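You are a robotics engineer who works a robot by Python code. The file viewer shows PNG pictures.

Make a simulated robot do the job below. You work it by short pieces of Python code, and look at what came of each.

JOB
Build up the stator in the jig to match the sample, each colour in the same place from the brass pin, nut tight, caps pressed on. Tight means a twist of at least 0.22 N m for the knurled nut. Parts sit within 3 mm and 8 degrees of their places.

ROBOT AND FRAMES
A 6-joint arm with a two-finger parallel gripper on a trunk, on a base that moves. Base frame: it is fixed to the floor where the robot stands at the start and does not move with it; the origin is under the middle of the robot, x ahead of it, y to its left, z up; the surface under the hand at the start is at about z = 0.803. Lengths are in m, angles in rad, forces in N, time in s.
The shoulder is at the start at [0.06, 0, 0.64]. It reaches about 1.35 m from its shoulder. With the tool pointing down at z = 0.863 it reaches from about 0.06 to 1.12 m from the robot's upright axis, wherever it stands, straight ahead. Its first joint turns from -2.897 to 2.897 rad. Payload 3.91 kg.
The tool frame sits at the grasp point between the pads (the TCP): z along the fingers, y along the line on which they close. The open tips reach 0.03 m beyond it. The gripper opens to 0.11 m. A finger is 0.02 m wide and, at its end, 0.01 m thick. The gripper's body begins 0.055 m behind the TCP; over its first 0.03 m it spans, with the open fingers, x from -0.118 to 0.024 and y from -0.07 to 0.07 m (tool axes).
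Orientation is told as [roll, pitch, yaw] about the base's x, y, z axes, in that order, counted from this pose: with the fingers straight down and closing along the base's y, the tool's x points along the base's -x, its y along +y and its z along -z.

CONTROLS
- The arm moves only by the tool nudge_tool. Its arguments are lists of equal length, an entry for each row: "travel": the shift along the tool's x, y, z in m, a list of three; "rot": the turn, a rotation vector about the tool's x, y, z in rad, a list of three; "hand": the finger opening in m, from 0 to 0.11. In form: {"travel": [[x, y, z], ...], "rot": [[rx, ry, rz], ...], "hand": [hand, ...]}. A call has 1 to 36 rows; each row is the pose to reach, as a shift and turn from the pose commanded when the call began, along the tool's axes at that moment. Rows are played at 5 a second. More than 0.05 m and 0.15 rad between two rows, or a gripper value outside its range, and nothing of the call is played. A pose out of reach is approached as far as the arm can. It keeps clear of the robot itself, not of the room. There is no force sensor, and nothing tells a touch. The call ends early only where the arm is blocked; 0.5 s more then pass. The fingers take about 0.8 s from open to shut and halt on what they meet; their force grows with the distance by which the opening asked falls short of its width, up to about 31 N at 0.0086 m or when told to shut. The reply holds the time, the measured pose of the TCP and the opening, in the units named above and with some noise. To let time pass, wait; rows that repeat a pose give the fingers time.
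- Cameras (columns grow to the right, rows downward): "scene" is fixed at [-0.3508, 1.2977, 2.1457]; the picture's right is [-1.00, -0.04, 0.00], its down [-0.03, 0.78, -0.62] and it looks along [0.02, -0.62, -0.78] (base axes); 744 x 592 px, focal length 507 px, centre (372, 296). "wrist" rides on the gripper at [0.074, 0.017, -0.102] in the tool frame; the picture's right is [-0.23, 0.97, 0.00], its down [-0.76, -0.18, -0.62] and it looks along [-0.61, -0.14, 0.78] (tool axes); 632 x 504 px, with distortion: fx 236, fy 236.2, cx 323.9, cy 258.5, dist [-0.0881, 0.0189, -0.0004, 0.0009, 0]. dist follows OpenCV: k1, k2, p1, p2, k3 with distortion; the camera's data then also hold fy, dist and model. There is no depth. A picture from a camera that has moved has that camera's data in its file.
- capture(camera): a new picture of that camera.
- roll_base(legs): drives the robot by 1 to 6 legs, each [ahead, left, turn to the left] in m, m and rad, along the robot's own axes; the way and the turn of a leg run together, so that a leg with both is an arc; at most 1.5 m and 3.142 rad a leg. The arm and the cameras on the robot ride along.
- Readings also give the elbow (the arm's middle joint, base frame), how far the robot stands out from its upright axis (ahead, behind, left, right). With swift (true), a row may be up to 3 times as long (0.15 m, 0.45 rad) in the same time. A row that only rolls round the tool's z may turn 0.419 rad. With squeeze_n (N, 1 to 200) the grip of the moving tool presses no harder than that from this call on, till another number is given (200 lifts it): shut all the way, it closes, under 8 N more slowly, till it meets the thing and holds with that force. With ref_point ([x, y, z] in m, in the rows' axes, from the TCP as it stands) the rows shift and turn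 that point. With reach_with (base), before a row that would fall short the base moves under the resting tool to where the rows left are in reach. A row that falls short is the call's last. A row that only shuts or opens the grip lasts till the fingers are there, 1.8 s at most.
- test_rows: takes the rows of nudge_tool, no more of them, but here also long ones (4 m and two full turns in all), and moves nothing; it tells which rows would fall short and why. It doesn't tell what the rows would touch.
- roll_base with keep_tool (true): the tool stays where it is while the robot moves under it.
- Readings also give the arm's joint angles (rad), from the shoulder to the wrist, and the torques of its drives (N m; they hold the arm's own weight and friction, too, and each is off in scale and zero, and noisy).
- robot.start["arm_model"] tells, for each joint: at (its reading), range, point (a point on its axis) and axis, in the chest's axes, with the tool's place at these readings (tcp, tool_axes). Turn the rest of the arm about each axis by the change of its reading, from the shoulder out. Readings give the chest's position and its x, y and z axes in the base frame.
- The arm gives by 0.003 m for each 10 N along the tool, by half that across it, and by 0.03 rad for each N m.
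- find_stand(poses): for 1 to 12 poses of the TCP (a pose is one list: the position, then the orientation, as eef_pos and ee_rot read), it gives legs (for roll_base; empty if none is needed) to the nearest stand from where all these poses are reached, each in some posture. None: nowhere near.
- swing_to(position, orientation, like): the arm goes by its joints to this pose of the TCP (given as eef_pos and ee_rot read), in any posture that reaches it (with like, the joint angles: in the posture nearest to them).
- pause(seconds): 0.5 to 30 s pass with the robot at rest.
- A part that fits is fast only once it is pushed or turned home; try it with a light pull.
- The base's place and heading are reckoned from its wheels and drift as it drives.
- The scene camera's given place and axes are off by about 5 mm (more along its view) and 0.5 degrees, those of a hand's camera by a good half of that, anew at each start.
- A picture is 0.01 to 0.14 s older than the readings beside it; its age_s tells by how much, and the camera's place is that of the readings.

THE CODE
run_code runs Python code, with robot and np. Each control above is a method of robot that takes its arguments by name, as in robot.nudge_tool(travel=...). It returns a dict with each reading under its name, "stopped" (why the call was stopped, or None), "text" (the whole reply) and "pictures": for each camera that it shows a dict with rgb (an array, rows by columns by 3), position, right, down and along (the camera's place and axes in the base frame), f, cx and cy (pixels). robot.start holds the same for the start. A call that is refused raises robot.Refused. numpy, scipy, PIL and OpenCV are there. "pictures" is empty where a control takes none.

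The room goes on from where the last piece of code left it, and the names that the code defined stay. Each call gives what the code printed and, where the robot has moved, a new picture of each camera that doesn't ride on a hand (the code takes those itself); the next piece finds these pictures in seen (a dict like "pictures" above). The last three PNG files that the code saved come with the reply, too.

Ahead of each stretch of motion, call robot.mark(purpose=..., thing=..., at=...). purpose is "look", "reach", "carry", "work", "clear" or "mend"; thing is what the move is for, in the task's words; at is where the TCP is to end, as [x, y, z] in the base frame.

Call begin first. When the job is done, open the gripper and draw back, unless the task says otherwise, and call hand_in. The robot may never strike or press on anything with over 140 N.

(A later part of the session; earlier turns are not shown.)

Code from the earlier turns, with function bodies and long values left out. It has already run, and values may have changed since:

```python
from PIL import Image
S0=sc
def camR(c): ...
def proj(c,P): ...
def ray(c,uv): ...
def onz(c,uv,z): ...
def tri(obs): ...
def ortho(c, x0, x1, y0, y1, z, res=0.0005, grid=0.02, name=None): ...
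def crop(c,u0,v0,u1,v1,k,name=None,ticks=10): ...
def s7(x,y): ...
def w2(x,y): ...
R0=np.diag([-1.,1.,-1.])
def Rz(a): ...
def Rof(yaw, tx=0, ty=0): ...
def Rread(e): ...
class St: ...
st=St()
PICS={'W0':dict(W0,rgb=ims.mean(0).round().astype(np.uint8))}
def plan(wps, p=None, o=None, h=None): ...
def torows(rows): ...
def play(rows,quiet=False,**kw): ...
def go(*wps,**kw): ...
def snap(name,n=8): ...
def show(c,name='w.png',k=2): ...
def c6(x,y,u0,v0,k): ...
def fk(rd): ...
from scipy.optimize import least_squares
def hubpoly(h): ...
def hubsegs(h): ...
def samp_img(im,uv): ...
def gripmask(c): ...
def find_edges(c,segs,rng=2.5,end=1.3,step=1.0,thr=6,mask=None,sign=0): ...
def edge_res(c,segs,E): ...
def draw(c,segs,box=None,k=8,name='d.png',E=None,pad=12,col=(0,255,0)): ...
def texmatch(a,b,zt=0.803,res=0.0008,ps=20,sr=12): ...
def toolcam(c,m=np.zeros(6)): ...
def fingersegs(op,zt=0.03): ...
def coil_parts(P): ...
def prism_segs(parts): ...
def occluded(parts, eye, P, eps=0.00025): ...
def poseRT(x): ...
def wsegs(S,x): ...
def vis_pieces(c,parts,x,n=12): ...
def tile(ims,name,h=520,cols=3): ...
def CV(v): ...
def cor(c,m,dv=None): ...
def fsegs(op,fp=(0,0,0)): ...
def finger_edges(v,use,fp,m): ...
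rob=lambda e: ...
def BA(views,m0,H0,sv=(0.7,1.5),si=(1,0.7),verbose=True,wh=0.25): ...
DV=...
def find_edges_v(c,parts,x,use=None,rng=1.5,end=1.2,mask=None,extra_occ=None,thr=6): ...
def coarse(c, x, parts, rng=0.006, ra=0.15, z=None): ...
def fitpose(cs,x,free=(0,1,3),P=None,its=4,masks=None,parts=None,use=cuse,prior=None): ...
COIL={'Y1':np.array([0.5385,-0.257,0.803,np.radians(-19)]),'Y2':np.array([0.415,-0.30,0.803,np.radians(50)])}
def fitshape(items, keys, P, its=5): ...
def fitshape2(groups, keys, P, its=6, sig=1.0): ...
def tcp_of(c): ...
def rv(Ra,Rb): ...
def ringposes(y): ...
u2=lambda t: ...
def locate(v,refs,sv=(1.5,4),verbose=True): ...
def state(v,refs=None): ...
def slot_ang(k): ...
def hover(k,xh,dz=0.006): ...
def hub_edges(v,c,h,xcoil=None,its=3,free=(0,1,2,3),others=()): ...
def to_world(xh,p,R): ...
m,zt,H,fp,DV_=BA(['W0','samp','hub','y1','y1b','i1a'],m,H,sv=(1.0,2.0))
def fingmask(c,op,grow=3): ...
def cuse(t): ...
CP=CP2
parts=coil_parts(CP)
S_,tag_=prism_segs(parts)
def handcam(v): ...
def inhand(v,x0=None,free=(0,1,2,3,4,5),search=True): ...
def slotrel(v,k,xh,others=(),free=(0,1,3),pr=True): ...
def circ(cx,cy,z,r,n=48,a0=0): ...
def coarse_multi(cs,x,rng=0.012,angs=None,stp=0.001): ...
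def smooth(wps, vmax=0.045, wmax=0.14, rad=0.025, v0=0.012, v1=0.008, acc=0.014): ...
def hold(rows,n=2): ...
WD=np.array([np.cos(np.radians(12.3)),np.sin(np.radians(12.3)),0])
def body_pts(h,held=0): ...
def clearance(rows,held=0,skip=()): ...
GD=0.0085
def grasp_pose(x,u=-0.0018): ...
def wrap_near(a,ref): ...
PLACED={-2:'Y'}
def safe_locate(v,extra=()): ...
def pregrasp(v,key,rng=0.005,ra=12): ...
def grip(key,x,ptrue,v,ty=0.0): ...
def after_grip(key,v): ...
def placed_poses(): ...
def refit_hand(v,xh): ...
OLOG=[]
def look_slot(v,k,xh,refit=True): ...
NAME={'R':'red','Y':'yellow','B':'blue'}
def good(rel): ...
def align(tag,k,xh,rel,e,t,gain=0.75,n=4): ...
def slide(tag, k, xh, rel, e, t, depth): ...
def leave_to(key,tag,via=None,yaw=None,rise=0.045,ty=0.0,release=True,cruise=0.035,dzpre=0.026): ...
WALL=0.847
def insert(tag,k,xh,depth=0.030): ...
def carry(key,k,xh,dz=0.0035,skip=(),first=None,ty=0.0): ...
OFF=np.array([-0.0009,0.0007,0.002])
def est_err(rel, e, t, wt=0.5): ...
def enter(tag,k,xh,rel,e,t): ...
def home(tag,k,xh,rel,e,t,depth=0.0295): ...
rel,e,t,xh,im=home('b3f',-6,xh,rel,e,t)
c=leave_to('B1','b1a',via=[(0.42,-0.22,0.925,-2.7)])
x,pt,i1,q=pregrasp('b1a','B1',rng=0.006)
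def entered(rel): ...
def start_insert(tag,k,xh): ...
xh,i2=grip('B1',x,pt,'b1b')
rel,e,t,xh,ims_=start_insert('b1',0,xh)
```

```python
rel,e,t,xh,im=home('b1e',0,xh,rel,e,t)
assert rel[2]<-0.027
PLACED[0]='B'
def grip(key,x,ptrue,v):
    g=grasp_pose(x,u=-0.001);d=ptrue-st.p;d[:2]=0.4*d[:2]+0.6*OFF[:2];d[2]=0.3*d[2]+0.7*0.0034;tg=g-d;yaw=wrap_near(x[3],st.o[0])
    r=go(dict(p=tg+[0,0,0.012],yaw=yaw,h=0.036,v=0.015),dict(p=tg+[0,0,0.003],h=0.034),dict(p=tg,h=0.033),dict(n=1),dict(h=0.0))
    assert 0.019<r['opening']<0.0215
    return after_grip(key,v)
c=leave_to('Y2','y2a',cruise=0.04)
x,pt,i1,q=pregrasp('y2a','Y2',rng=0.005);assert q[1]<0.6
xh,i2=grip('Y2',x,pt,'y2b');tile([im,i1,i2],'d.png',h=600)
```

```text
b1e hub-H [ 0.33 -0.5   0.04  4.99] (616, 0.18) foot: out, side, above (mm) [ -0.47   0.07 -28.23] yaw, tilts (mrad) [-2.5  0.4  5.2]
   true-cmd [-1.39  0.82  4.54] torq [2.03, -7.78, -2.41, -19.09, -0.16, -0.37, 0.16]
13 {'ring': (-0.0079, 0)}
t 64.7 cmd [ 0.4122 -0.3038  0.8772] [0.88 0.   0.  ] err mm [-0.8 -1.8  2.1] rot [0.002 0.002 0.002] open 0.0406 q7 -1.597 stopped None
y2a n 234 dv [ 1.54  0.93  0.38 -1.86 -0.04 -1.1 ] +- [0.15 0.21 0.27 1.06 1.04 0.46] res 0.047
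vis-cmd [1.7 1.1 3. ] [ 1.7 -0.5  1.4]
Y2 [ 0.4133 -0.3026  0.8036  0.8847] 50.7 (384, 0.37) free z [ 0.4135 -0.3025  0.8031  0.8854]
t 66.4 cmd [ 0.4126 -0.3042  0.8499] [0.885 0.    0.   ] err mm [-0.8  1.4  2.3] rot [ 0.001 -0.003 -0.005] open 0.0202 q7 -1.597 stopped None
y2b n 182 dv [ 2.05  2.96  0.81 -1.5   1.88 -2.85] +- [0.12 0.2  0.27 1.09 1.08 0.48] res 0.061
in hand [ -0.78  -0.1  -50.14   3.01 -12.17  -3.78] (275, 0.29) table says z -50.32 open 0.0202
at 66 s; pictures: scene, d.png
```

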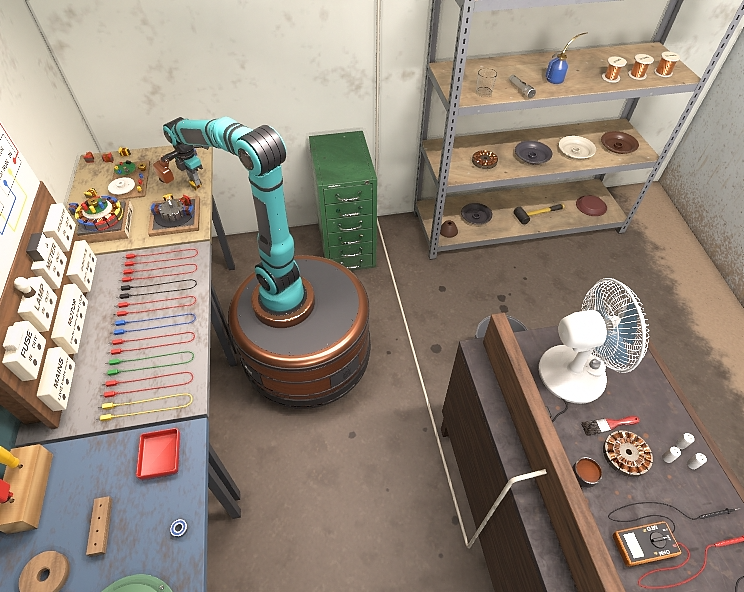

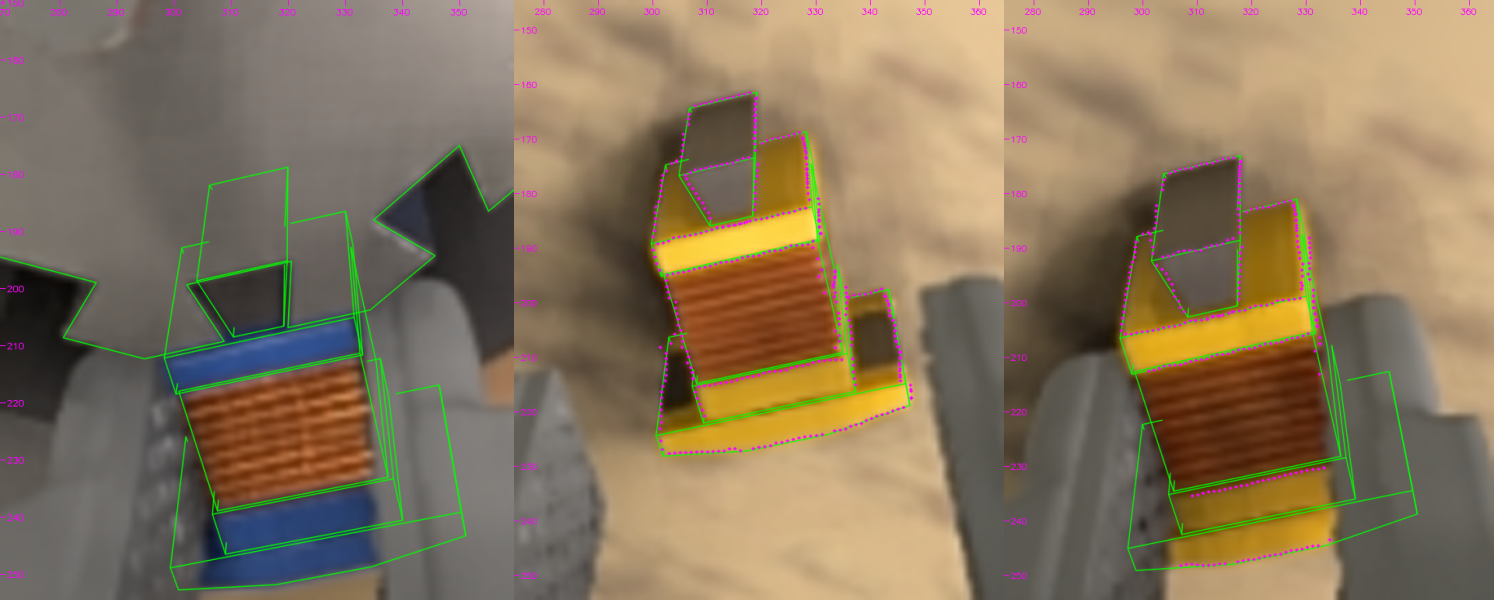

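```python
def grip(key,x,ptrue,v):
    g=grasp_pose(x,u=-0.0016);d=ptrue-st.p;d[:2]=0.75*d[:2]+0.25*OFF[:2];d[2]=0.3*d[2]+0.7*0.0036;tg=g-d;yaw=wrap_near(x[3],st.o[0])
    r=go(dict(p=tg+[0,0,0.012],yaw=yaw,h=0.036,v=0.015),dict(p=tg+[0,0,0.003],h=0.034),dict(p=tg,h=0.033),dict(n=1),dict(h=0.0))
    assert 0.019<r['opening']<0.0215
    return after_grip(key,v)
OFF=np.array([-0.001,0.0007,0.002])
r=carry('Y2',4,xh)
rel,e,t,xh,ims_=start_insert('y2',4,xh);tile(ims_+[PICS['y2d']['rgb'][0:330,150:480]],'d.png',h=520,cols=4)
```

```text
15 top 0.948 {'stud': (0.0119, 9), 'ring': (0.0023, 14)}
t 69.5 cmd [ 0.4216 -0.0712  0.9054] [2.053 0.    0.   ] err mm [-1.1  1.   2.8] rot [ 0.003  0.001 -0.006] open 0.0202 q7 -2.243 stopped None
in hand [ -0.83   0.39 -49.87   0.88   0.22  -7.42] (250, 0.45)
y2c hub-H [-0.38 -0.17 -1.23  1.96] (477, 0.15) foot: out, side, above (mm) [1.12 0.64 4.95] yaw, tilts (mrad) [ -5.8  -0.8 -10.5]
   true-cmd [-1.65  1.51  2.87] torq [2.66, -1.19, -2.3, -22.4, -0.01, -0.27, 0.17]
y2d hub-H [-1.08 -0.81 -0.36  3.82] (463, 0.12) foot: out, side, above (mm) [ 0.17  0.18 -4.71] yaw, tilts (mrad) [ -7.4   3.1 -11.8]
   true-cmd [-1.44  1.17  2.68] torq [2.56, -0.67, -2.23, -22.79, 0.29, -0.41, 0.11]
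at 71 s; pictures: scene, d.png
```

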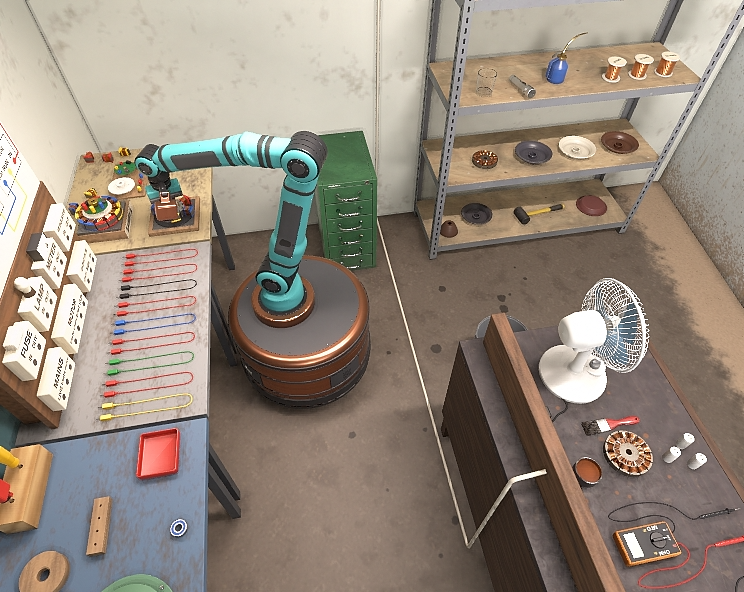

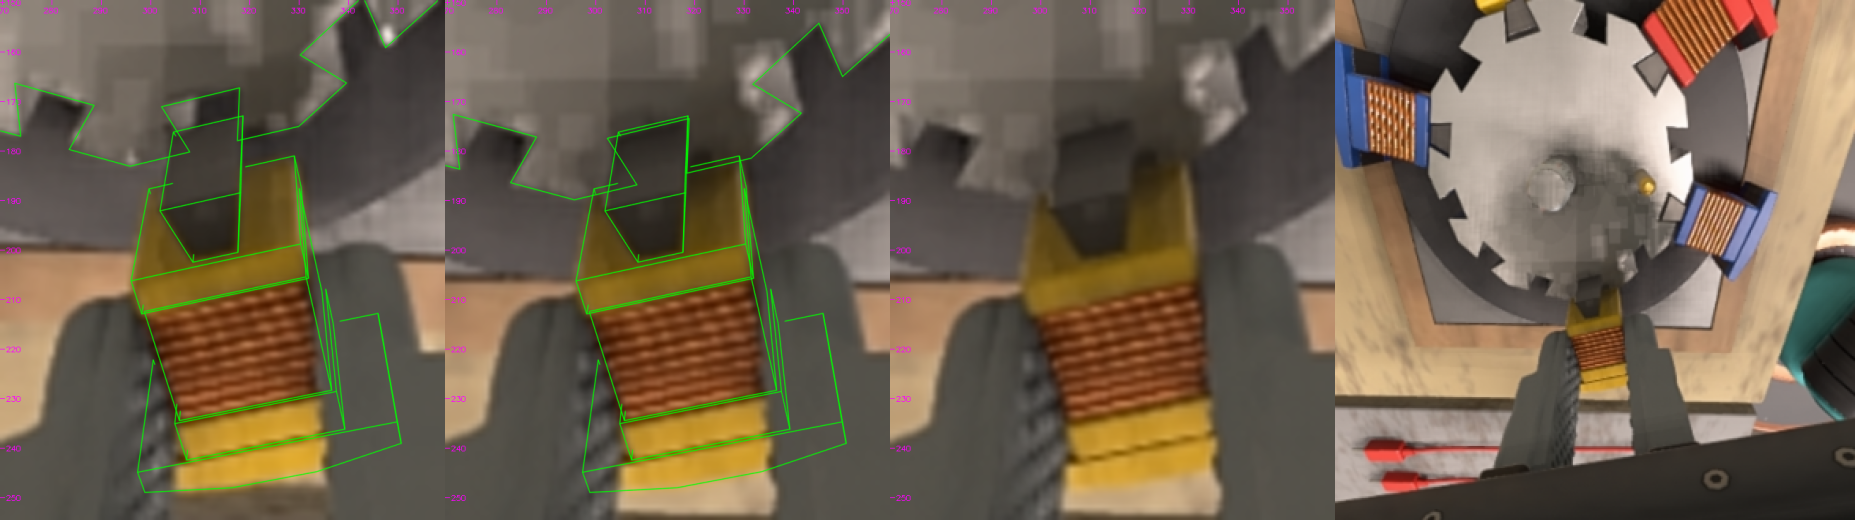

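```python
rel,e,t,xh,im=home('y2e',4,xh,rel,e,t)
assert rel[2]<-0.027
PLACED[4]='Y'
tc=toolcam(PICS['y2e'],m)
for nm,uv in(('rail end R',(540,318)),('rail end L',(111,372)),('rail tip R',(494,263)),('rail tip L',(145,318)),('teal R',(548,338)),('teal L',(108,385))):
    d=ray(tc,uv);o_=[]
    for X in(0.016,0.020,0.024): o_.append(((tc['position']+d*(X-tc['position'][0])/d[0])*1e3).round(1))
    print(nm,o_)
ss=[robot.capture(camera='scene')['pictures']['scene'] for i in range(10)];S1=dict(ss[0]);S1['rgb']=np.mean([s_['rgb'] for s_ in ss],0).astype(np.uint8)
# correct the scene camera with known points
kp=np.array([[H[0],H[1],H[2]],[0.698,-0.277,0.826],[0.9637,-0.4947,0.8024],[0.652,-0.40,0.83],[0.4133,-0.3026,0.82],[0.4476,-0.4623,0.82],[0.9056,-0.4616,0.82]])
ku=np.array([s7(850,612),s7(500,462),s7(212,243),s7(645,325),s7(1020,450),s7(1032,278),s7(272,262)])
s=least_squares(lambda d:np.r_[(proj(cor(S0,np.zeros(6),d),kp)-ku).ravel()/0.7,d[:3]/6,d[3:]/9],np.zeros(6));print(s.x.round(1),s.fun[:14].round(1));SD=s.x
def boxsegs(x0,x1,y0,y1,z0,z1): return prism_segs([([(x0,y0),(x1,y0),(x1,y1),(x0,y1)],z0,z1)])[0]
def drawtool(S,p,R,box,k,name=None):
    G=np.concatenate([boxsegs(-0.118,-0.06,-0.045,0.045,-0.12,-0.055),boxsegs(-0.024,0.024,-0.057,0.057,-0.13,-0.055),boxsegs(0.06,0.09,0.0,0.034,-0.125,-0.09)])
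    return draw(cor(S,np.zeros(6),SD),p+G@R.T,box=box,k=k,name=name)
tile([drawtool(S1,st.p,Rof(*st.o),[125,140,215,240],9),crop(S1,125,140,215,240,9),drawtool(S0,*tcp_of(CV('W0')),[55,45,145,145],9),crop(S0,55,45,145,145,9)],'d.png',h=620,cols=2)
```

```text
y2e hub-H [-0.22 -1.04 -0.58  7.74] (501, 0.14) foot: out, side, above (mm) [ -0.53  -0.08 -27.8 ] yaw, tilts (mrad) [-7.6  2.8 -9.6]
   true-cmd [-1.22  0.66  4.34] torq [1.69, 0.6, -2.25, -21.51, 0.04, -1.07, 0.2]
rail end R [array([ 16. ,  60.3, -70.5]), array([ 20. ,  57.3, -72.8]), array([ 24. ,  54.3, -75.1])]
rail end L [array([ 16. , -65.1, -70.6]), array([ 20. , -59.1, -72.9]), array([ 24. , -53.2, -75.2])]
rail tip R [array([ 16. ,  60.4, -49.5]), array([ 20. ,  57.4, -53.3]), array([ 24. ,  54.3, -57.1])]
rail tip L [array([ 16. , -65.8, -48.7]), array([ 20. , -59.8, -52.6]), array([ 24. , -53.8, -56.5])]
teal R [array([ 16. ,  58.6, -75.7]), array([ 20. ,  55.7, -77.7]), array([ 24. ,  52.8, -79.6])]
teal L [array([ 16. , -62.7, -74.8]), array([ 20. , -56.9, -76.8]), array([ 24. , -51.1, -78.8])]
[ 2.2 -2.7 -1.9  0.1  5.4 -1.7] [-0.2  0.4  1.1 -0.7  0.1  1.2  1.2 -0.9 -1.   0.2 -1.5  0.1  0.2 -0.4]
at 72 s; pictures: scene, d.png
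```

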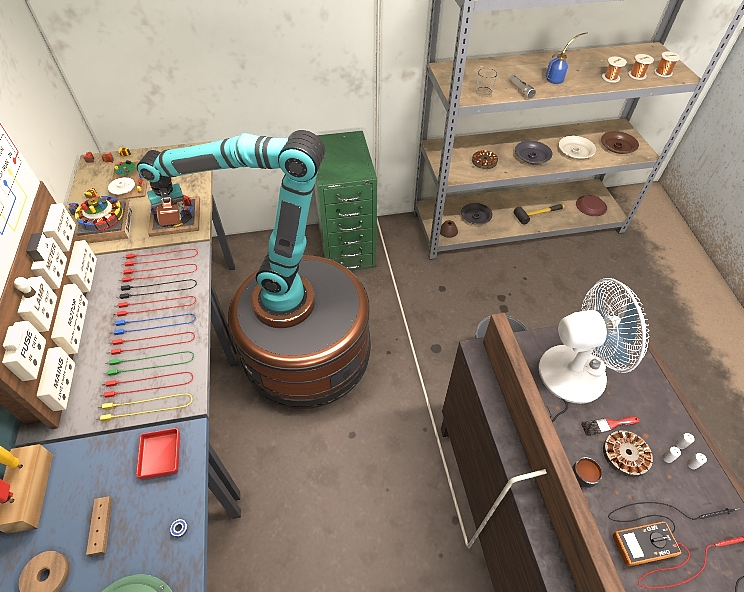

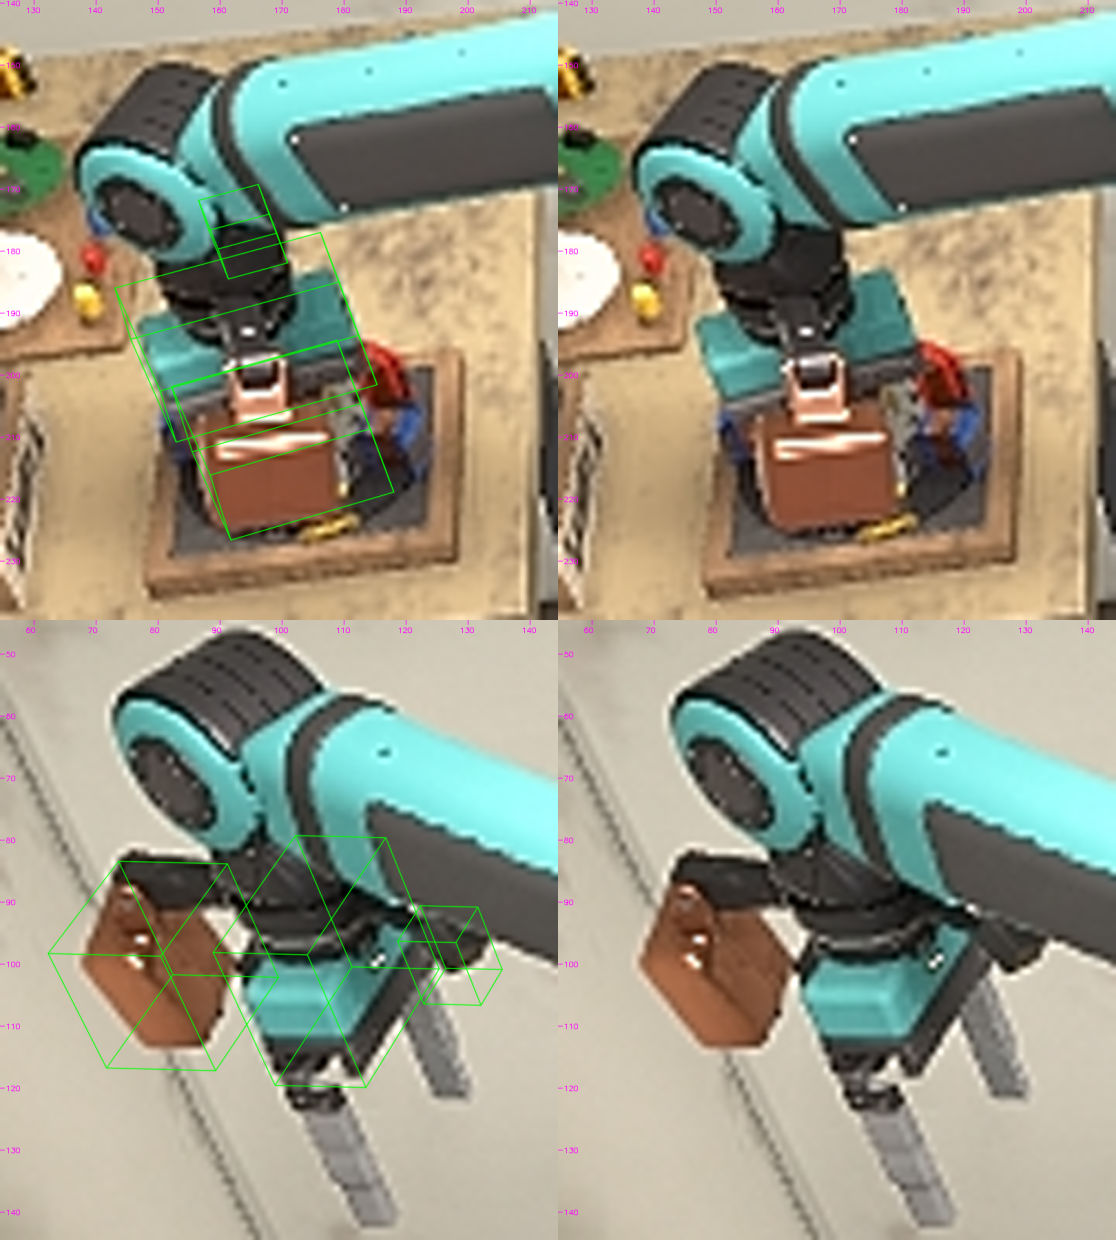

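```python
def body_pts(h,held=0):
    P=[[x,s*(h/2+y),z] for x in(-0.01,0.01) for s in(-1,1) for y,z in((0,0.03),(0.011,0.03),(0.016,0),(0.018,-0.05))]
    P+=[[x,y,z] for x in(-0.024,0.024) for y in np.linspace(-0.056,0.056,5) for z in(-0.055,-0.11)]
    P+=[[x,y,z] for x in(-0.118,-0.09,-0.06) for y in np.linspace(-0.04,0.04,5) for z in(-0.055,-0.12)]
    P+=[[x,0.017+y,z] for x in(0.06,0.093) for y in(-0.018,0.018) for z in(-0.088,-0.125)]
    P+=[[0.068*np.cos(a),0.068*np.sin(a),-0.205] for a in np.arange(0,6.28,0.3)]
    if held: P+=[[x,y,held] for x,y in((0.02,0.005),(0.02,-0.005),(-0.02,0.017),(-0.02,-0.017),(0,0))]
    return np.array(P)
def tilted_grasp(x,tx,ty=0.0,u=-0.0016,gd=GD):
    e=np.array([np.cos(x[3]),np.sin(x[3]),0]);gc=np.array(x[:3])+u*e;gc[2]=0.8036+CP['h']-gd+0.004
    return gc-Rof(x[3],tx,ty)@np.array([0,0,0.026])
def leave_tilted(key,tag,tx,ty=0.0,release=True,rise=0.045,via=None,back=0.04):
    x=COIL[key];g=tilted_grasp(x,tx,ty);o=(x[3],tx,ty);pre=g-Rof(*o)[:,2]*0.025
    w=[(st.p+[0,0,rise],st.o.copy(),0.034 if release else st.h)]+[(np.array(q[:3]),q[3],0.038) for q in(via or [])]+[(pre-back*WD+[0,0,0.035],o,0.04),(pre,o,0.04)]
    rows=hold(smooth(w,v1=0.005),2);cl=clearance([(a+OFF,b,c) for a,b,c in rows]);print(len(rows),cl,'at grasp',clearance([(g,np.array(o),0.033)]*2,skip=[key]) if False else round(WALL-((g+body_pts(0.033)@Rof(*o).T)@WD).max(),4))
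    assert all(v[0]>0.006 or (n=='ring' and v[1]<=1) for n,v in cl.items()),cl
    if release:
        robot.mark(purpose='clear',thing='coil',at=(st.p+[0,0,0.03]).round(4).tolist());go(dict(h=0.032),quiet=True)
    robot.mark(purpose='reach',thing=NAME[key[0]]+' coil',at=g.round(4).tolist())
    r=play(rows);return snap(tag,16)
c=leave_tilted('R4','r4a',np.radians(6),rise=0.072,via=[(0.52,-0.17,0.945,1.98)]);show(c)
x,pt,i1,q=pregrasp('r4a','R4',rng=0.005);Image.fromarray(i1).save('d.png')
```

```text
21 {'ring': (-0.0088, 0), 'wall': (0.0146, 20), 'R4': (0.0139, 20)} at grasp 0.0111
t 78.3 cmd [ 0.9005 -0.4638  0.878 ] [1.679 0.105 0.   ] err mm [-2.  -2.2  1.4] rot [0.002 0.001 0.001] open 0.0396 q7 -2.21 stopped None
no texture need at least one array to concatenate
vis-cmd [-4.4 -2.2  1.2] [0.7 1.8 1.4]
R4 [ 0.9046 -0.4645  0.8036  1.6801] 96.3 (317, 0.52) free z [ 0.9052 -0.4632  0.8003  1.6785]
at 78 s; pictures: scene, w.png, d.png
```

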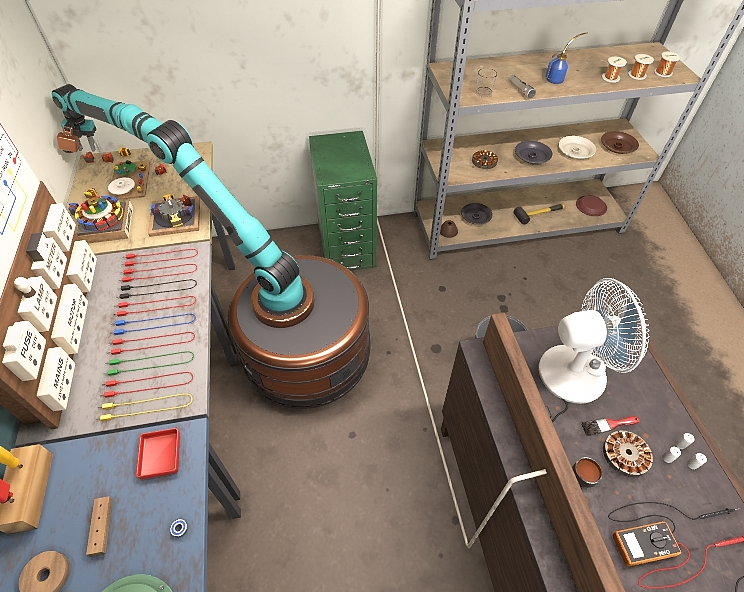

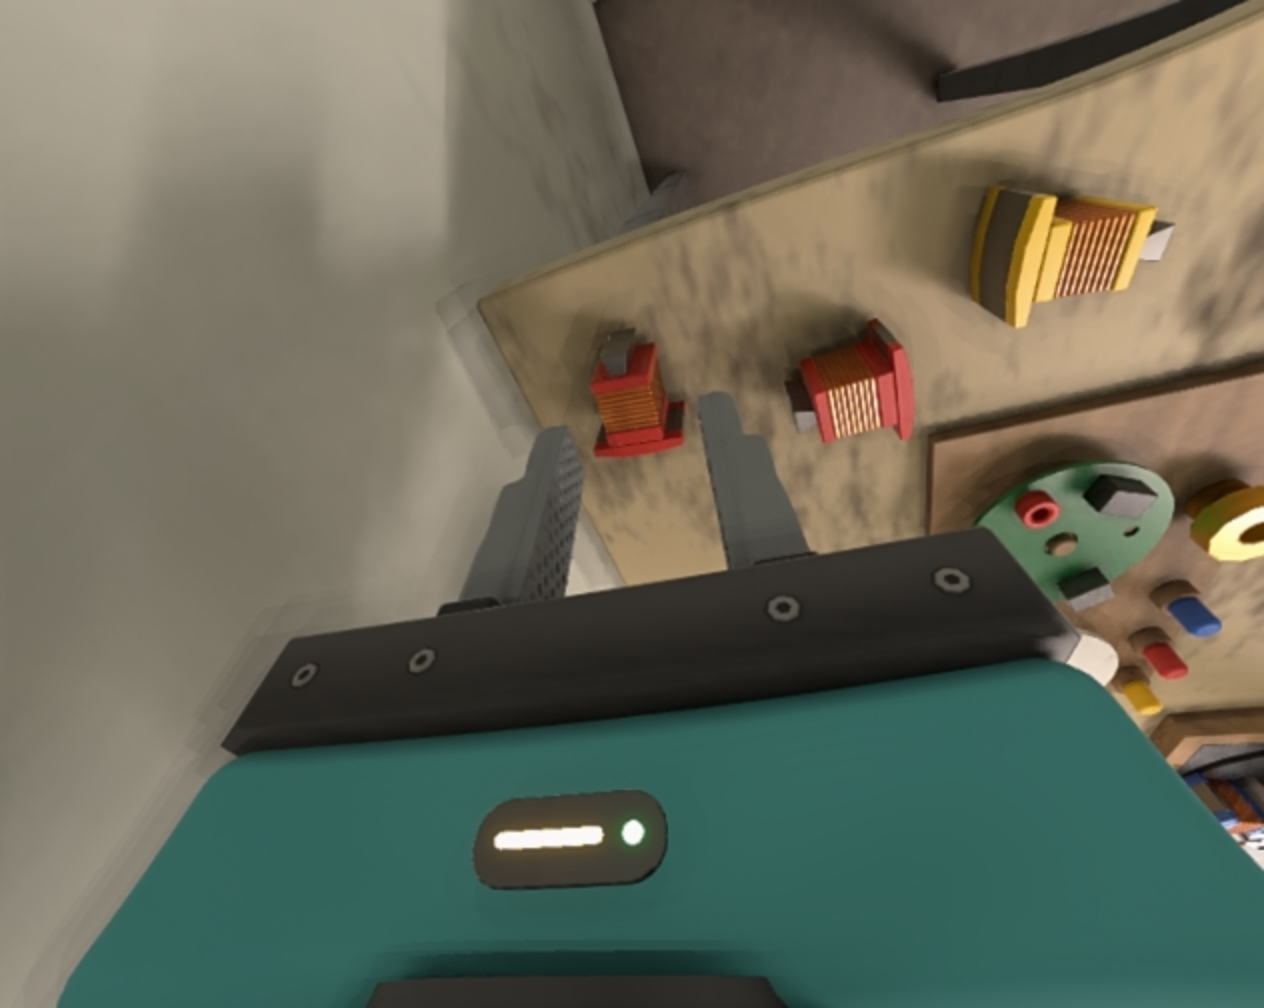

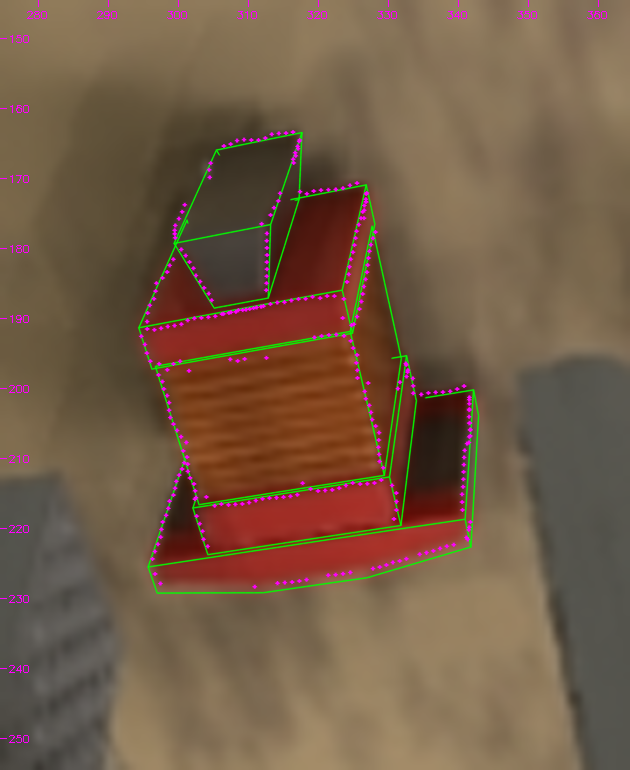

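```python
c=CV('r4a')
for uv in((298,3),(311,50),(324,95)):
    q_=onz(c,uv,0.0);print('wall foot',q_.round(3),round(q_@WD,4))
print('table corner',onz(c,(238.5,150),zt).round(4))
o=[];xs={}
for k_ in('R4','R3','Y4'):
    x_=coarse_multi([c],COIL[k_]-[0,0,0.002,0],rng=0.006,angs=COIL[k_][3]+np.radians(np.arange(-9,10,3)));x_,Es,q_=fitpose([c],x_,free=(0,1,2,3),use=cuse,its=6);xs[k_]=x_
    print(k_,x_.round(4),q_,'before',COIL[k_].round(4));o.append(draw(c,vis_pieces(c,parts,x_),k=6,name=None,E=Es[0]))
M=texmatch(CV('b3a'),c);print(len(M),M[:,4:6].mean(0) if len(M) else '')
tile(o,'d.png',h=500)
```

```text
wall foot [ 1.022 -0.725  0.   ] 0.8445
wall foot [ 0.999 -0.607  0.   ] 0.847
wall foot [ 0.972 -0.474  0.   ] 0.8483
table corner [ 0.9607 -0.5012  0.8024]
R4 [ 0.9052 -0.4633  0.8004  1.6781] (326, 0.56) before [ 0.9046 -0.4645  0.8036  1.6801]
R3 [ 0.8253 -0.4609  0.8009 -2.8724] (346, 0.47) before [ 0.826  -0.4594  0.8036 -2.8717]
Y4 [ 0.7694 -0.5053  0.8013  0.1009] (486, 0.41) before [ 0.77   -0.502   0.8036  0.1047]
0
at 78 s; pictures: d.png
```

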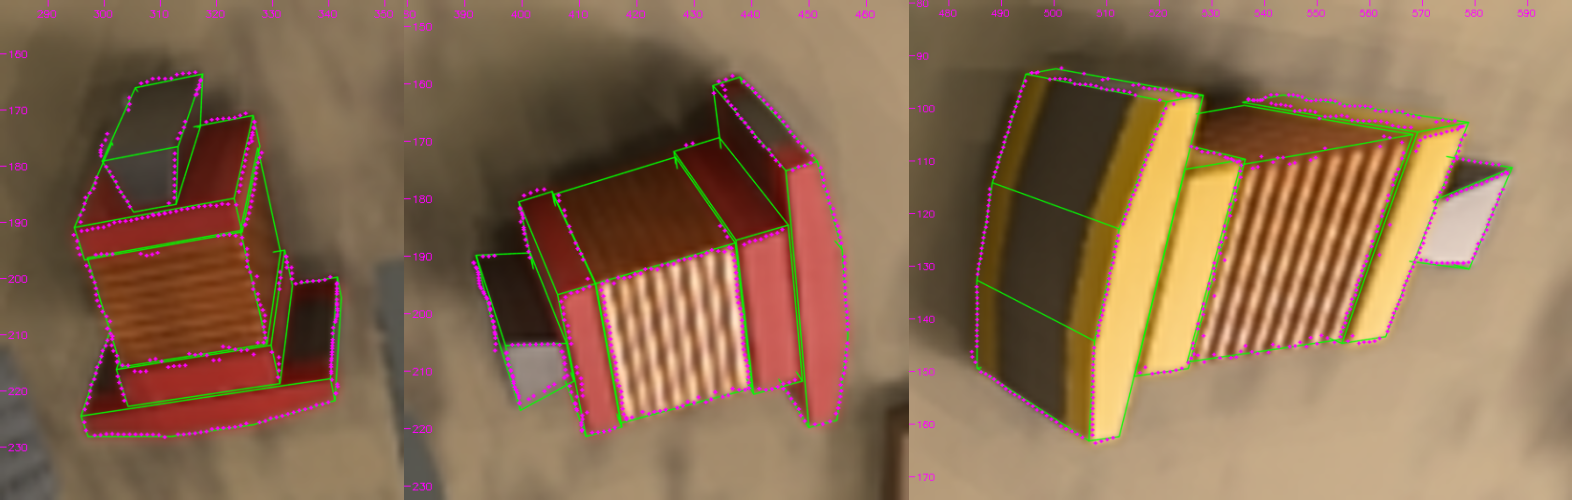

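```python
print(st.r['joint torques'],st.r['joint angles'])
assert abs(st.r['joint torques'][0]-2.5)<2.5
DV['r4a']=np.array([0,0,2.4,0,0,0]);x,_,q=fitpose([CV('r4a')],xs['R4']+[0,0,0.0032,0],use=cuse);x[2]=0.8036;COIL['R4']=x;pt,_=tcp_of(CV('r4a'));print(x,q,(pt-st.p)*1e3)
COIL['Y4']=np.array([0.7694,-0.5045,0.8036,0.101]);COIL['R3']=np.array([0.8255,-0.4605,0.8036,-2.872])
def grip_tilted(key,x,ptrue,v,tx,ty=0.0,wxy=0.6):
    g=tilted_grasp(x,tx,ty,gd=0.009);d=ptrue-st.p;d[:2]=wxy*d[:2]+(1-wxy)*OFF[:2];d[2]=0.4*d[2]+0.6*0.0036;tg=g-d;o=(x[3],tx,ty);z=Rof(*o)[:,2]
    go(dict(p=tg-0.012*z,o=o,h=0.037,v=0.012),dict(p=tg-0.003*z,h=0.036),dict(p=tg,h=0.035),dict(n=1),quiet=True)
    go(dict(h=0.0),squeeze_n=6,quiet=True)
    r=go(dict(n=2),squeeze_n=200);print(r['joint torques'])
    assert 0.019<r['opening']<0.0215
    snap(v,16);xh,ch,Es,q=inhand(v);print('in hand',(xh*1e3).round(2),q)
    return xh,draw(ch,vis_pieces(ch,parts,xh),k=7,name=None,box=[275,145,365,255],E=Es[0])
xh,i2=grip_tilted('R4',x,pt,'r4b',np.radians(6));tile([i2,crop(PICS['r4b'],275,145,365,255,7)],'d.png',h=650)
```

```text
[1.38, -55.57, -2.44, -22.61, 0.03, -0.39, 0.22] [0.522, 0.63, 0.0, 1.03, 0.066, 1.393, -2.21]
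[ 0.90502008 -0.46368889  0.8036      1.67835636] (325, 0.51) [-4.44725196 -2.16832329  3.59147394]
t 81.7 cmd [ 0.9056 -0.4646  0.849 ] [1.678 0.105 0.   ] err mm [ 0.4 -1.8  2. ] rot [ 0.003 -0.003  0.004] open 0.0208 q7 -2.21 stopped None
[1.98, -54.4, -2.34, -20.97, 0.09, -0.16, 0.17]
in hand [  1.35   0.89 -50.79 -44.8   27.61  86.57] (np.int64(119), 170, 0.49)
at 82 s; pictures: scene, d.png
```

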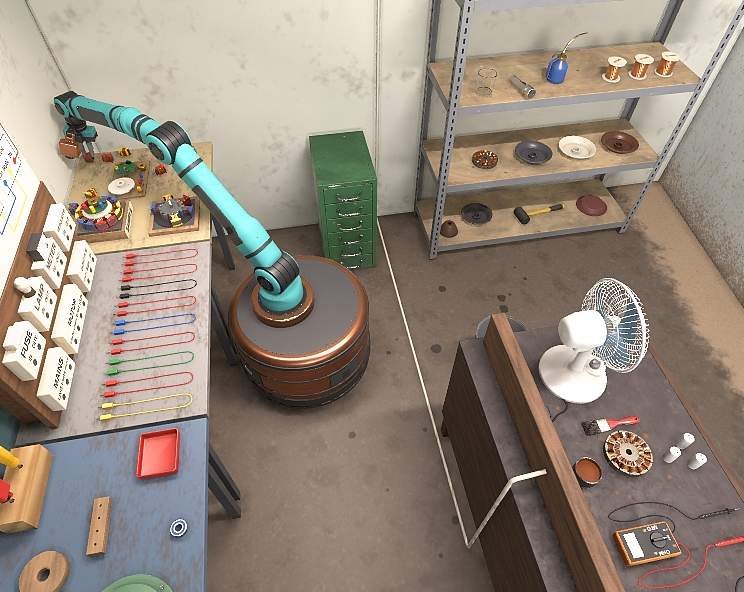

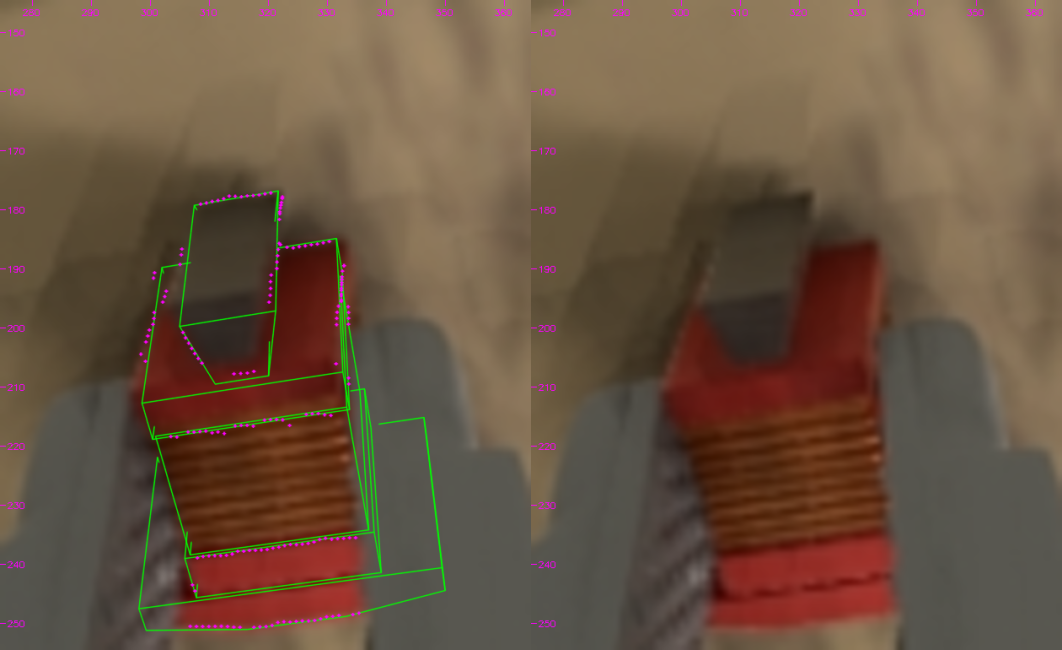

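```python
xh=np.array([0.002,0.0003,-0.0500,0,0,0])
r=carry('R4',2,xh,dz=0.006,first=(st.p-0.018*WD+[0,0,0.06],st.o.copy(),0))
snap('r4c0',16);o=[]
for v in('r2c','b1c','y2c','r4c0'):
    x2,ch,Es,q=inhand(v);print(v,(x2*1e3).round(2),q);o.append(draw(ch,vis_pieces(ch,parts,x2),k=7,name=None,box=[280,160,355,260],E=Es[0]))
tile(o+[crop(PICS['r4c0'],280,160,355,260,7)],'d.png',h=520,cols=5)
```

```text
19 top 0.92 {'wall': (0.0105, 0), 'ring': (0.0048, 18)}
t 86.3 cmd [ 0.4809 -0.0762  0.9078] [1.005 0.    0.   ] err mm [-1.3 -0.3  2.5] rot [-0.002 -0.002 -0.   ] open 0.0208 q7 -1.187 stopped None
r2c [  3.68   0.76 -50.12   8.18  17.8   -2.12] (np.int64(146), 232, 0.45)
b1c [  3.56   0.3  -51.52   6.62  -0.3    5.02] (np.int64(196), 254, 0.32)
y2c [ -1.51   0.81 -47.88  12.63  -1.27 -13.63] (np.int64(175), 259, 0.5)
r4c0 [  2.01   1.19 -50.3  -22.24  35.14   3.06] (np.int64(181), 237, 0.41)
at 86 s; pictures: scene, d.png
```

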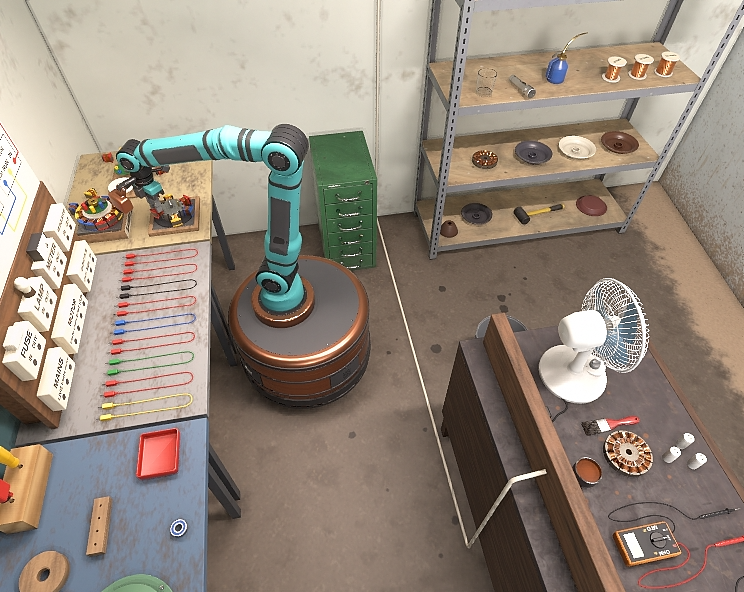

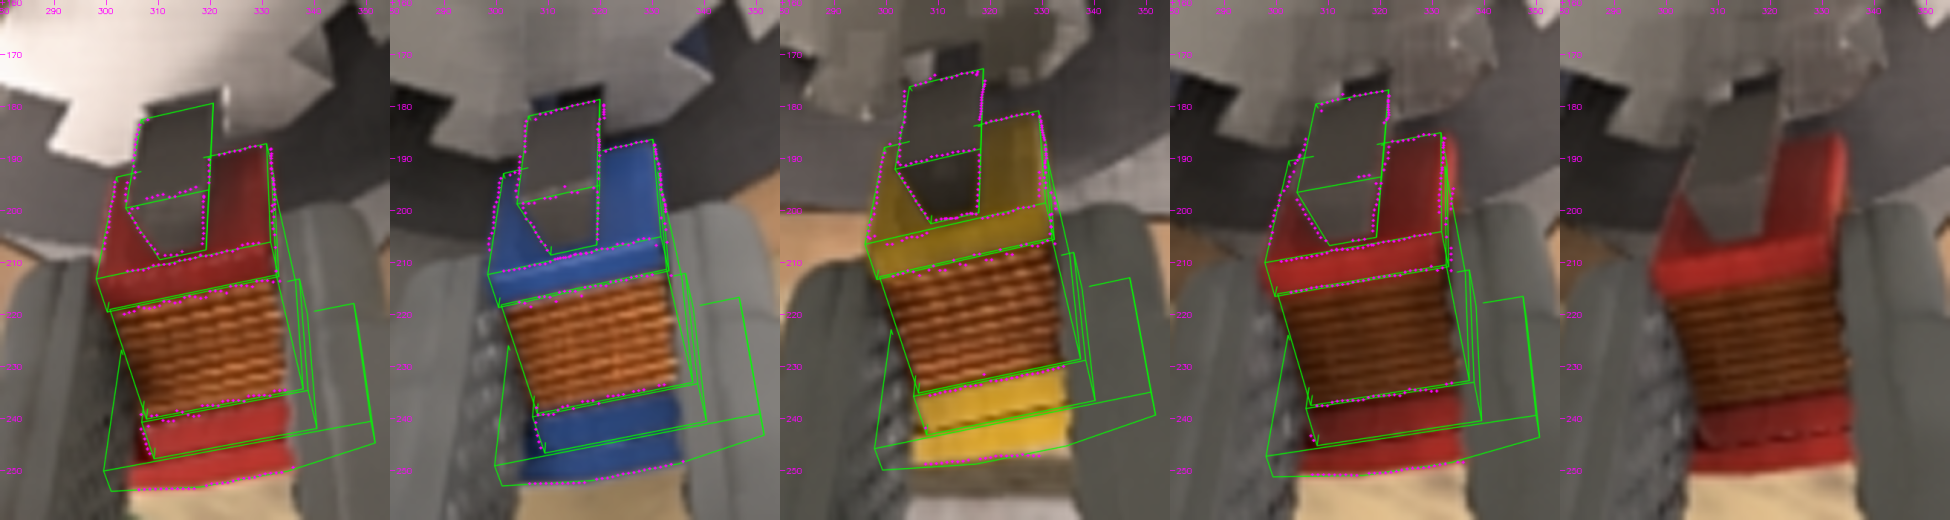

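```python
def freefit(v,x0,sig):
    ch=handcam(v);mk=fingmask(ch,PICS[v]['read']['opening'],3);best=None
    for dr in(0,0.02,-0.02):
      for dx in(0,0.001,-0.001):
        x,Es,q=fitpose([ch],x0+[dx,dr*0.024,0,0,dr,0],free=(0,1,2,3,4,5),its=5,masks=[mk],use=cuse,prior=(x0,np.array(sig)))
        sc=(abs(edge_res(ch,wsegs(S_,x),Es[0]))<0.45).sum()
        if best is None or sc>best[0]: best=(sc,x,Es,q)
    print(v,(best[1]*1e3).round(2),best[0],best[3]);return best[1],draw(ch,vis_pieces(ch,parts,best[1]),k=8,name=None,box=[280,160,355,260],E=best[2][0])
x0=np.array([0.002,0.0025,-0.050,0,0.09,0]);sig=[.003,.003,.001,.02,.05,.01]
xa,ia=freefit('r4b',x0,sig);xb,ib=freefit('r4c0',x0,sig)
tile([ia,ib,crop(PICS['r4c0'],280,160,355,260,8)],'d.png',h=750)
```

```text
r4b [  1.57   2.17 -49.6  -21.68  81.69   8.45] 136 (228, 0.56)
r4c0 [  1.92   2.06 -50.08  -6.43  72.38   1.75] 183 (253, 0.37)
at 86 s; pictures: d.png
```

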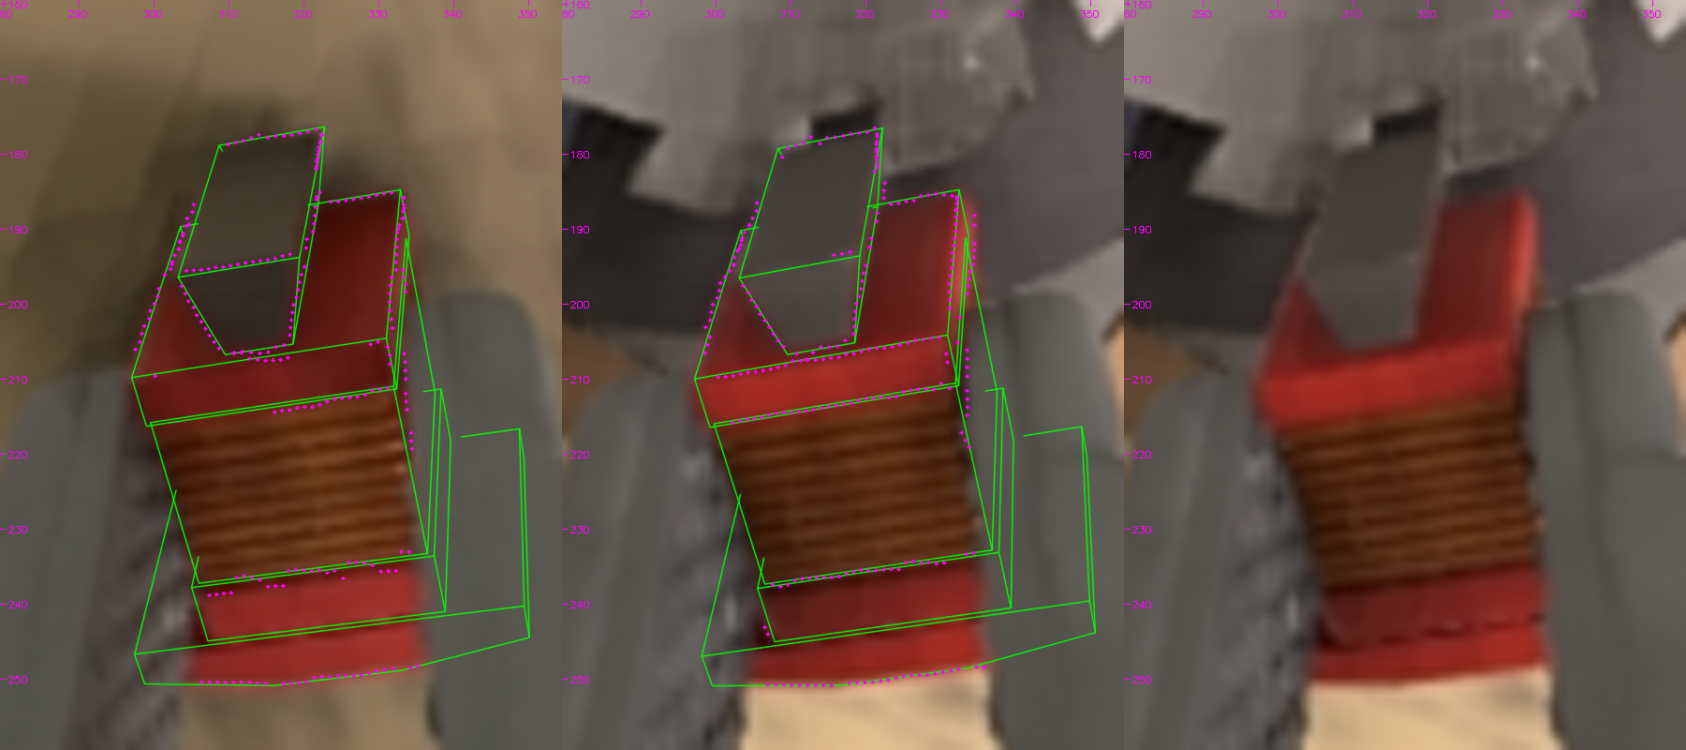

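```python
FB=np.array([(CP['f0']+CP['f1'])/2,0,CP['fz0']])
def foot_in_tool(xh): return R0@wsegs(FB[None],xh)[0]
xh=xb.copy();xh[3]=-0.003
rel,e,t,_,im0=look_slot('r4c1',2,xh,refit=False)
o1=np.array([st.o[0]+0.003,0.076,0]);ft=foot_in_tool(xh)
p1=st.p+Rof(*st.o)@ft-Rof(*o1)@ft-est_err(rel,e,t)+[0,0,0.0035-rel[2]]
go(dict(p=p1,o=o1,n=2),dict(n=2),quiet=True)
rel,e,t,_,im1=look_slot('r4c',2,xh,refit=False)
rel,e,t,xh,im2=enter('r4d',2,xh,rel,e,t)
tile([im0,im1,im2,crop(PICS['r4d'],270,150,360,255,7)],'d.png',h=520,cols=4)
```

```text
r4c1 hub-H [ 0.69 -0.55  0.23 -1.4 ] (394, 0.2) foot: out, side, above (mm) [-1.71  1.1   8.27] yaw, tilts (mrad) [-3.5 70.5  1.9]
   true-cmd [-1.31 -1.03  3.82] torq [2.67, -6.68, -2.49, -22.86, -0.1, -0.39, 0.11]
r4c hub-H [ 0.02 -0.2  -0.01 -0.09] (409, 0.19) foot: out, side, above (mm) [ 0.04 -0.88  2.98] yaw, tilts (mrad) [-3.8 -1.1 -4.9]
   true-cmd [-0.4  -0.97  3.4 ] torq [1.89, -6.01, -2.36, -22.75, -0.15, -0.52, 0.2]
r4d hub-H [ 0.64  1.24 -1.4   1.06] (423, 0.17) foot: out, side, above (mm) [ 0.19 -0.42 -5.21] yaw, tilts (mrad) [-5.1  0.4  4.3]
   true-cmd [0.03 0.18 2.55] torq [2.71, -4.51, -2.44, -23.62, -0.16, -1.07, 0.14]
at 88 s; pictures: scene, d.png
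```

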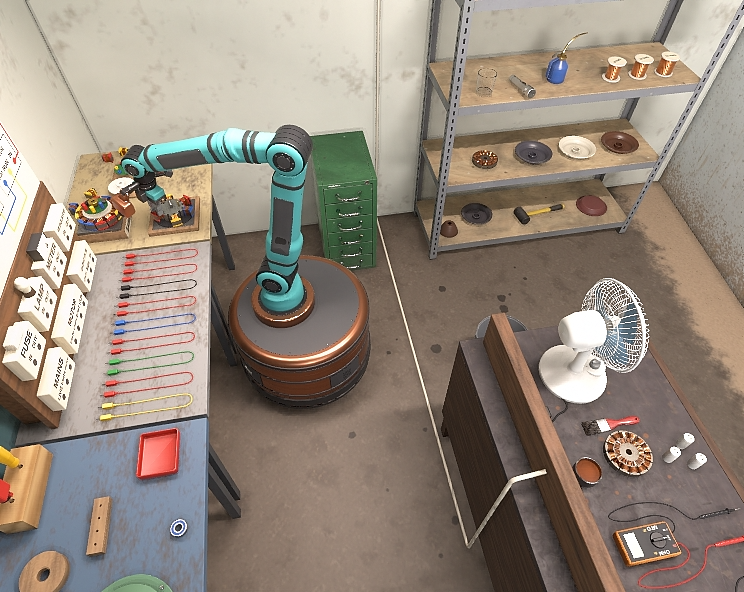

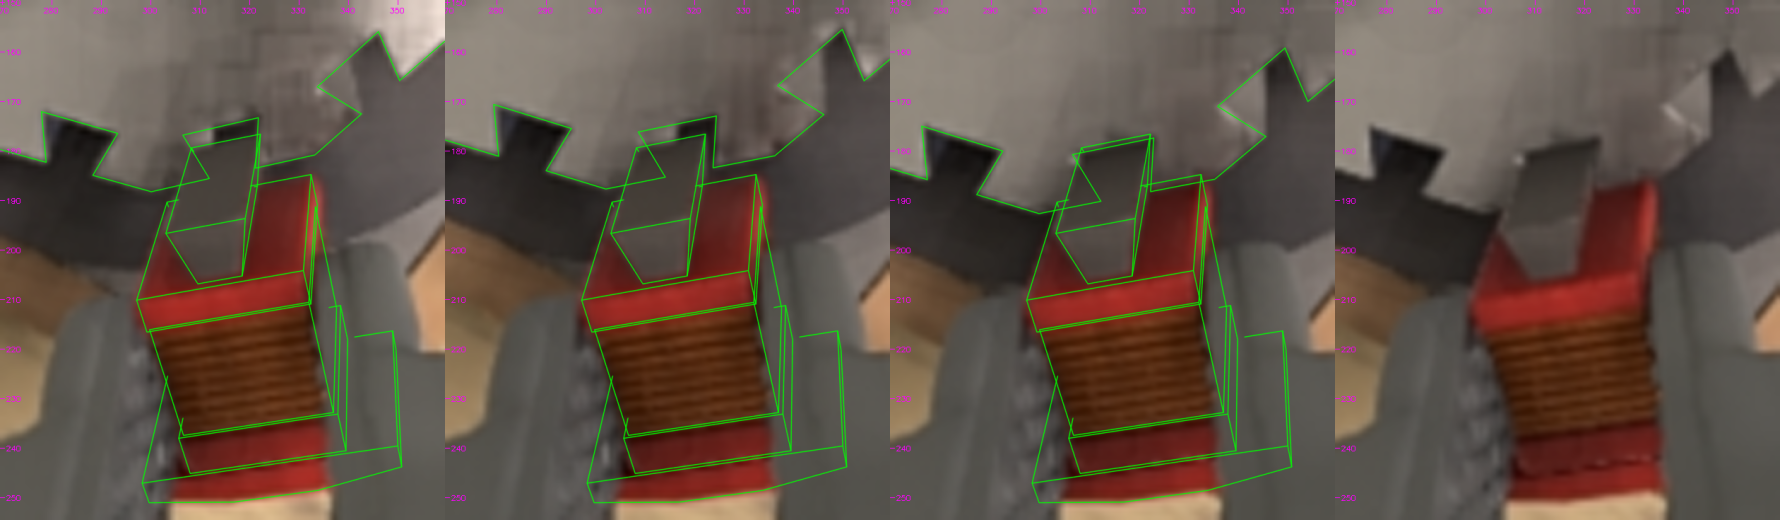

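```python
rel,e,t,xh,im=home('r4e',2,xh,rel,e,t)
assert rel[2]<-0.027
PLACED[2]='R'
c=leave_to('B2','b2a',rise=0.072,via=[(0.482,-0.2,0.943,(1.25,0,0))])
x,pt,i1,q=pregrasp('b2a','B2',rng=0.005);assert q[1]<0.6
xh,i2=grip('B2',x,pt,'b2b');tile([im,i1,i2],'d.png',h=600)
```

```text
r4e hub-H [-0.24  0.72 -1.24  1.39] (431, 0.22) foot: out, side, above (mm) [ -0.27  -0.23 -28.32] yaw, tilts (mrad) [-3.7 -5.9  1. ]
   true-cmd [-0.63 -0.08  3.77] torq [2.4, -4.98, -2.28, -20.96, -0.33, -0.6, 0.24]
17 {'ring': (-0.0108, 0)}
t 94.5 cmd [ 0.4846 -0.5227  0.8772] [1.92 0.   0.  ] err mm [-2.7 -1.1  1.7] rot [ 0.002 -0.002 -0.004] open 0.04 q7 -2.813 stopped None
b2a n 19 dv [ 0.36  2.63  0.22 -0.67  0.04 -1.9 ] +- [0.45 0.38 0.42 1.93 2.24 0.93] res 0.071
vis-cmd [-2.5  0.8  3.3] [ 2.7 -3.1 -3.8]
B2 [ 0.484  -0.5214  0.8036  1.8842] 108.0 (368, 0.35) free z [ 0.484  -0.521   0.803   1.8845]
t 96.2 cmd [ 0.4866 -0.5236  0.8497] [1.884 0.    0.   ] err mm [-1.2  0.2  1.8] rot [ 0.003 -0.     0.001] open 0.0205 q7 -2.779 stopped None
b2b n 50 dv [-0.35  1.93  0.16 -0.07  0.21  0.12] +- [0.3  0.27 0.23 1.68 1.68 0.69] res 0.051
in hand [ -0.29   0.25 -49.41   8.72  -0.66  28.69] (239, 0.35) table says z -48.8 open 0.0205
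at 96 s; pictures: scene, d.png
```

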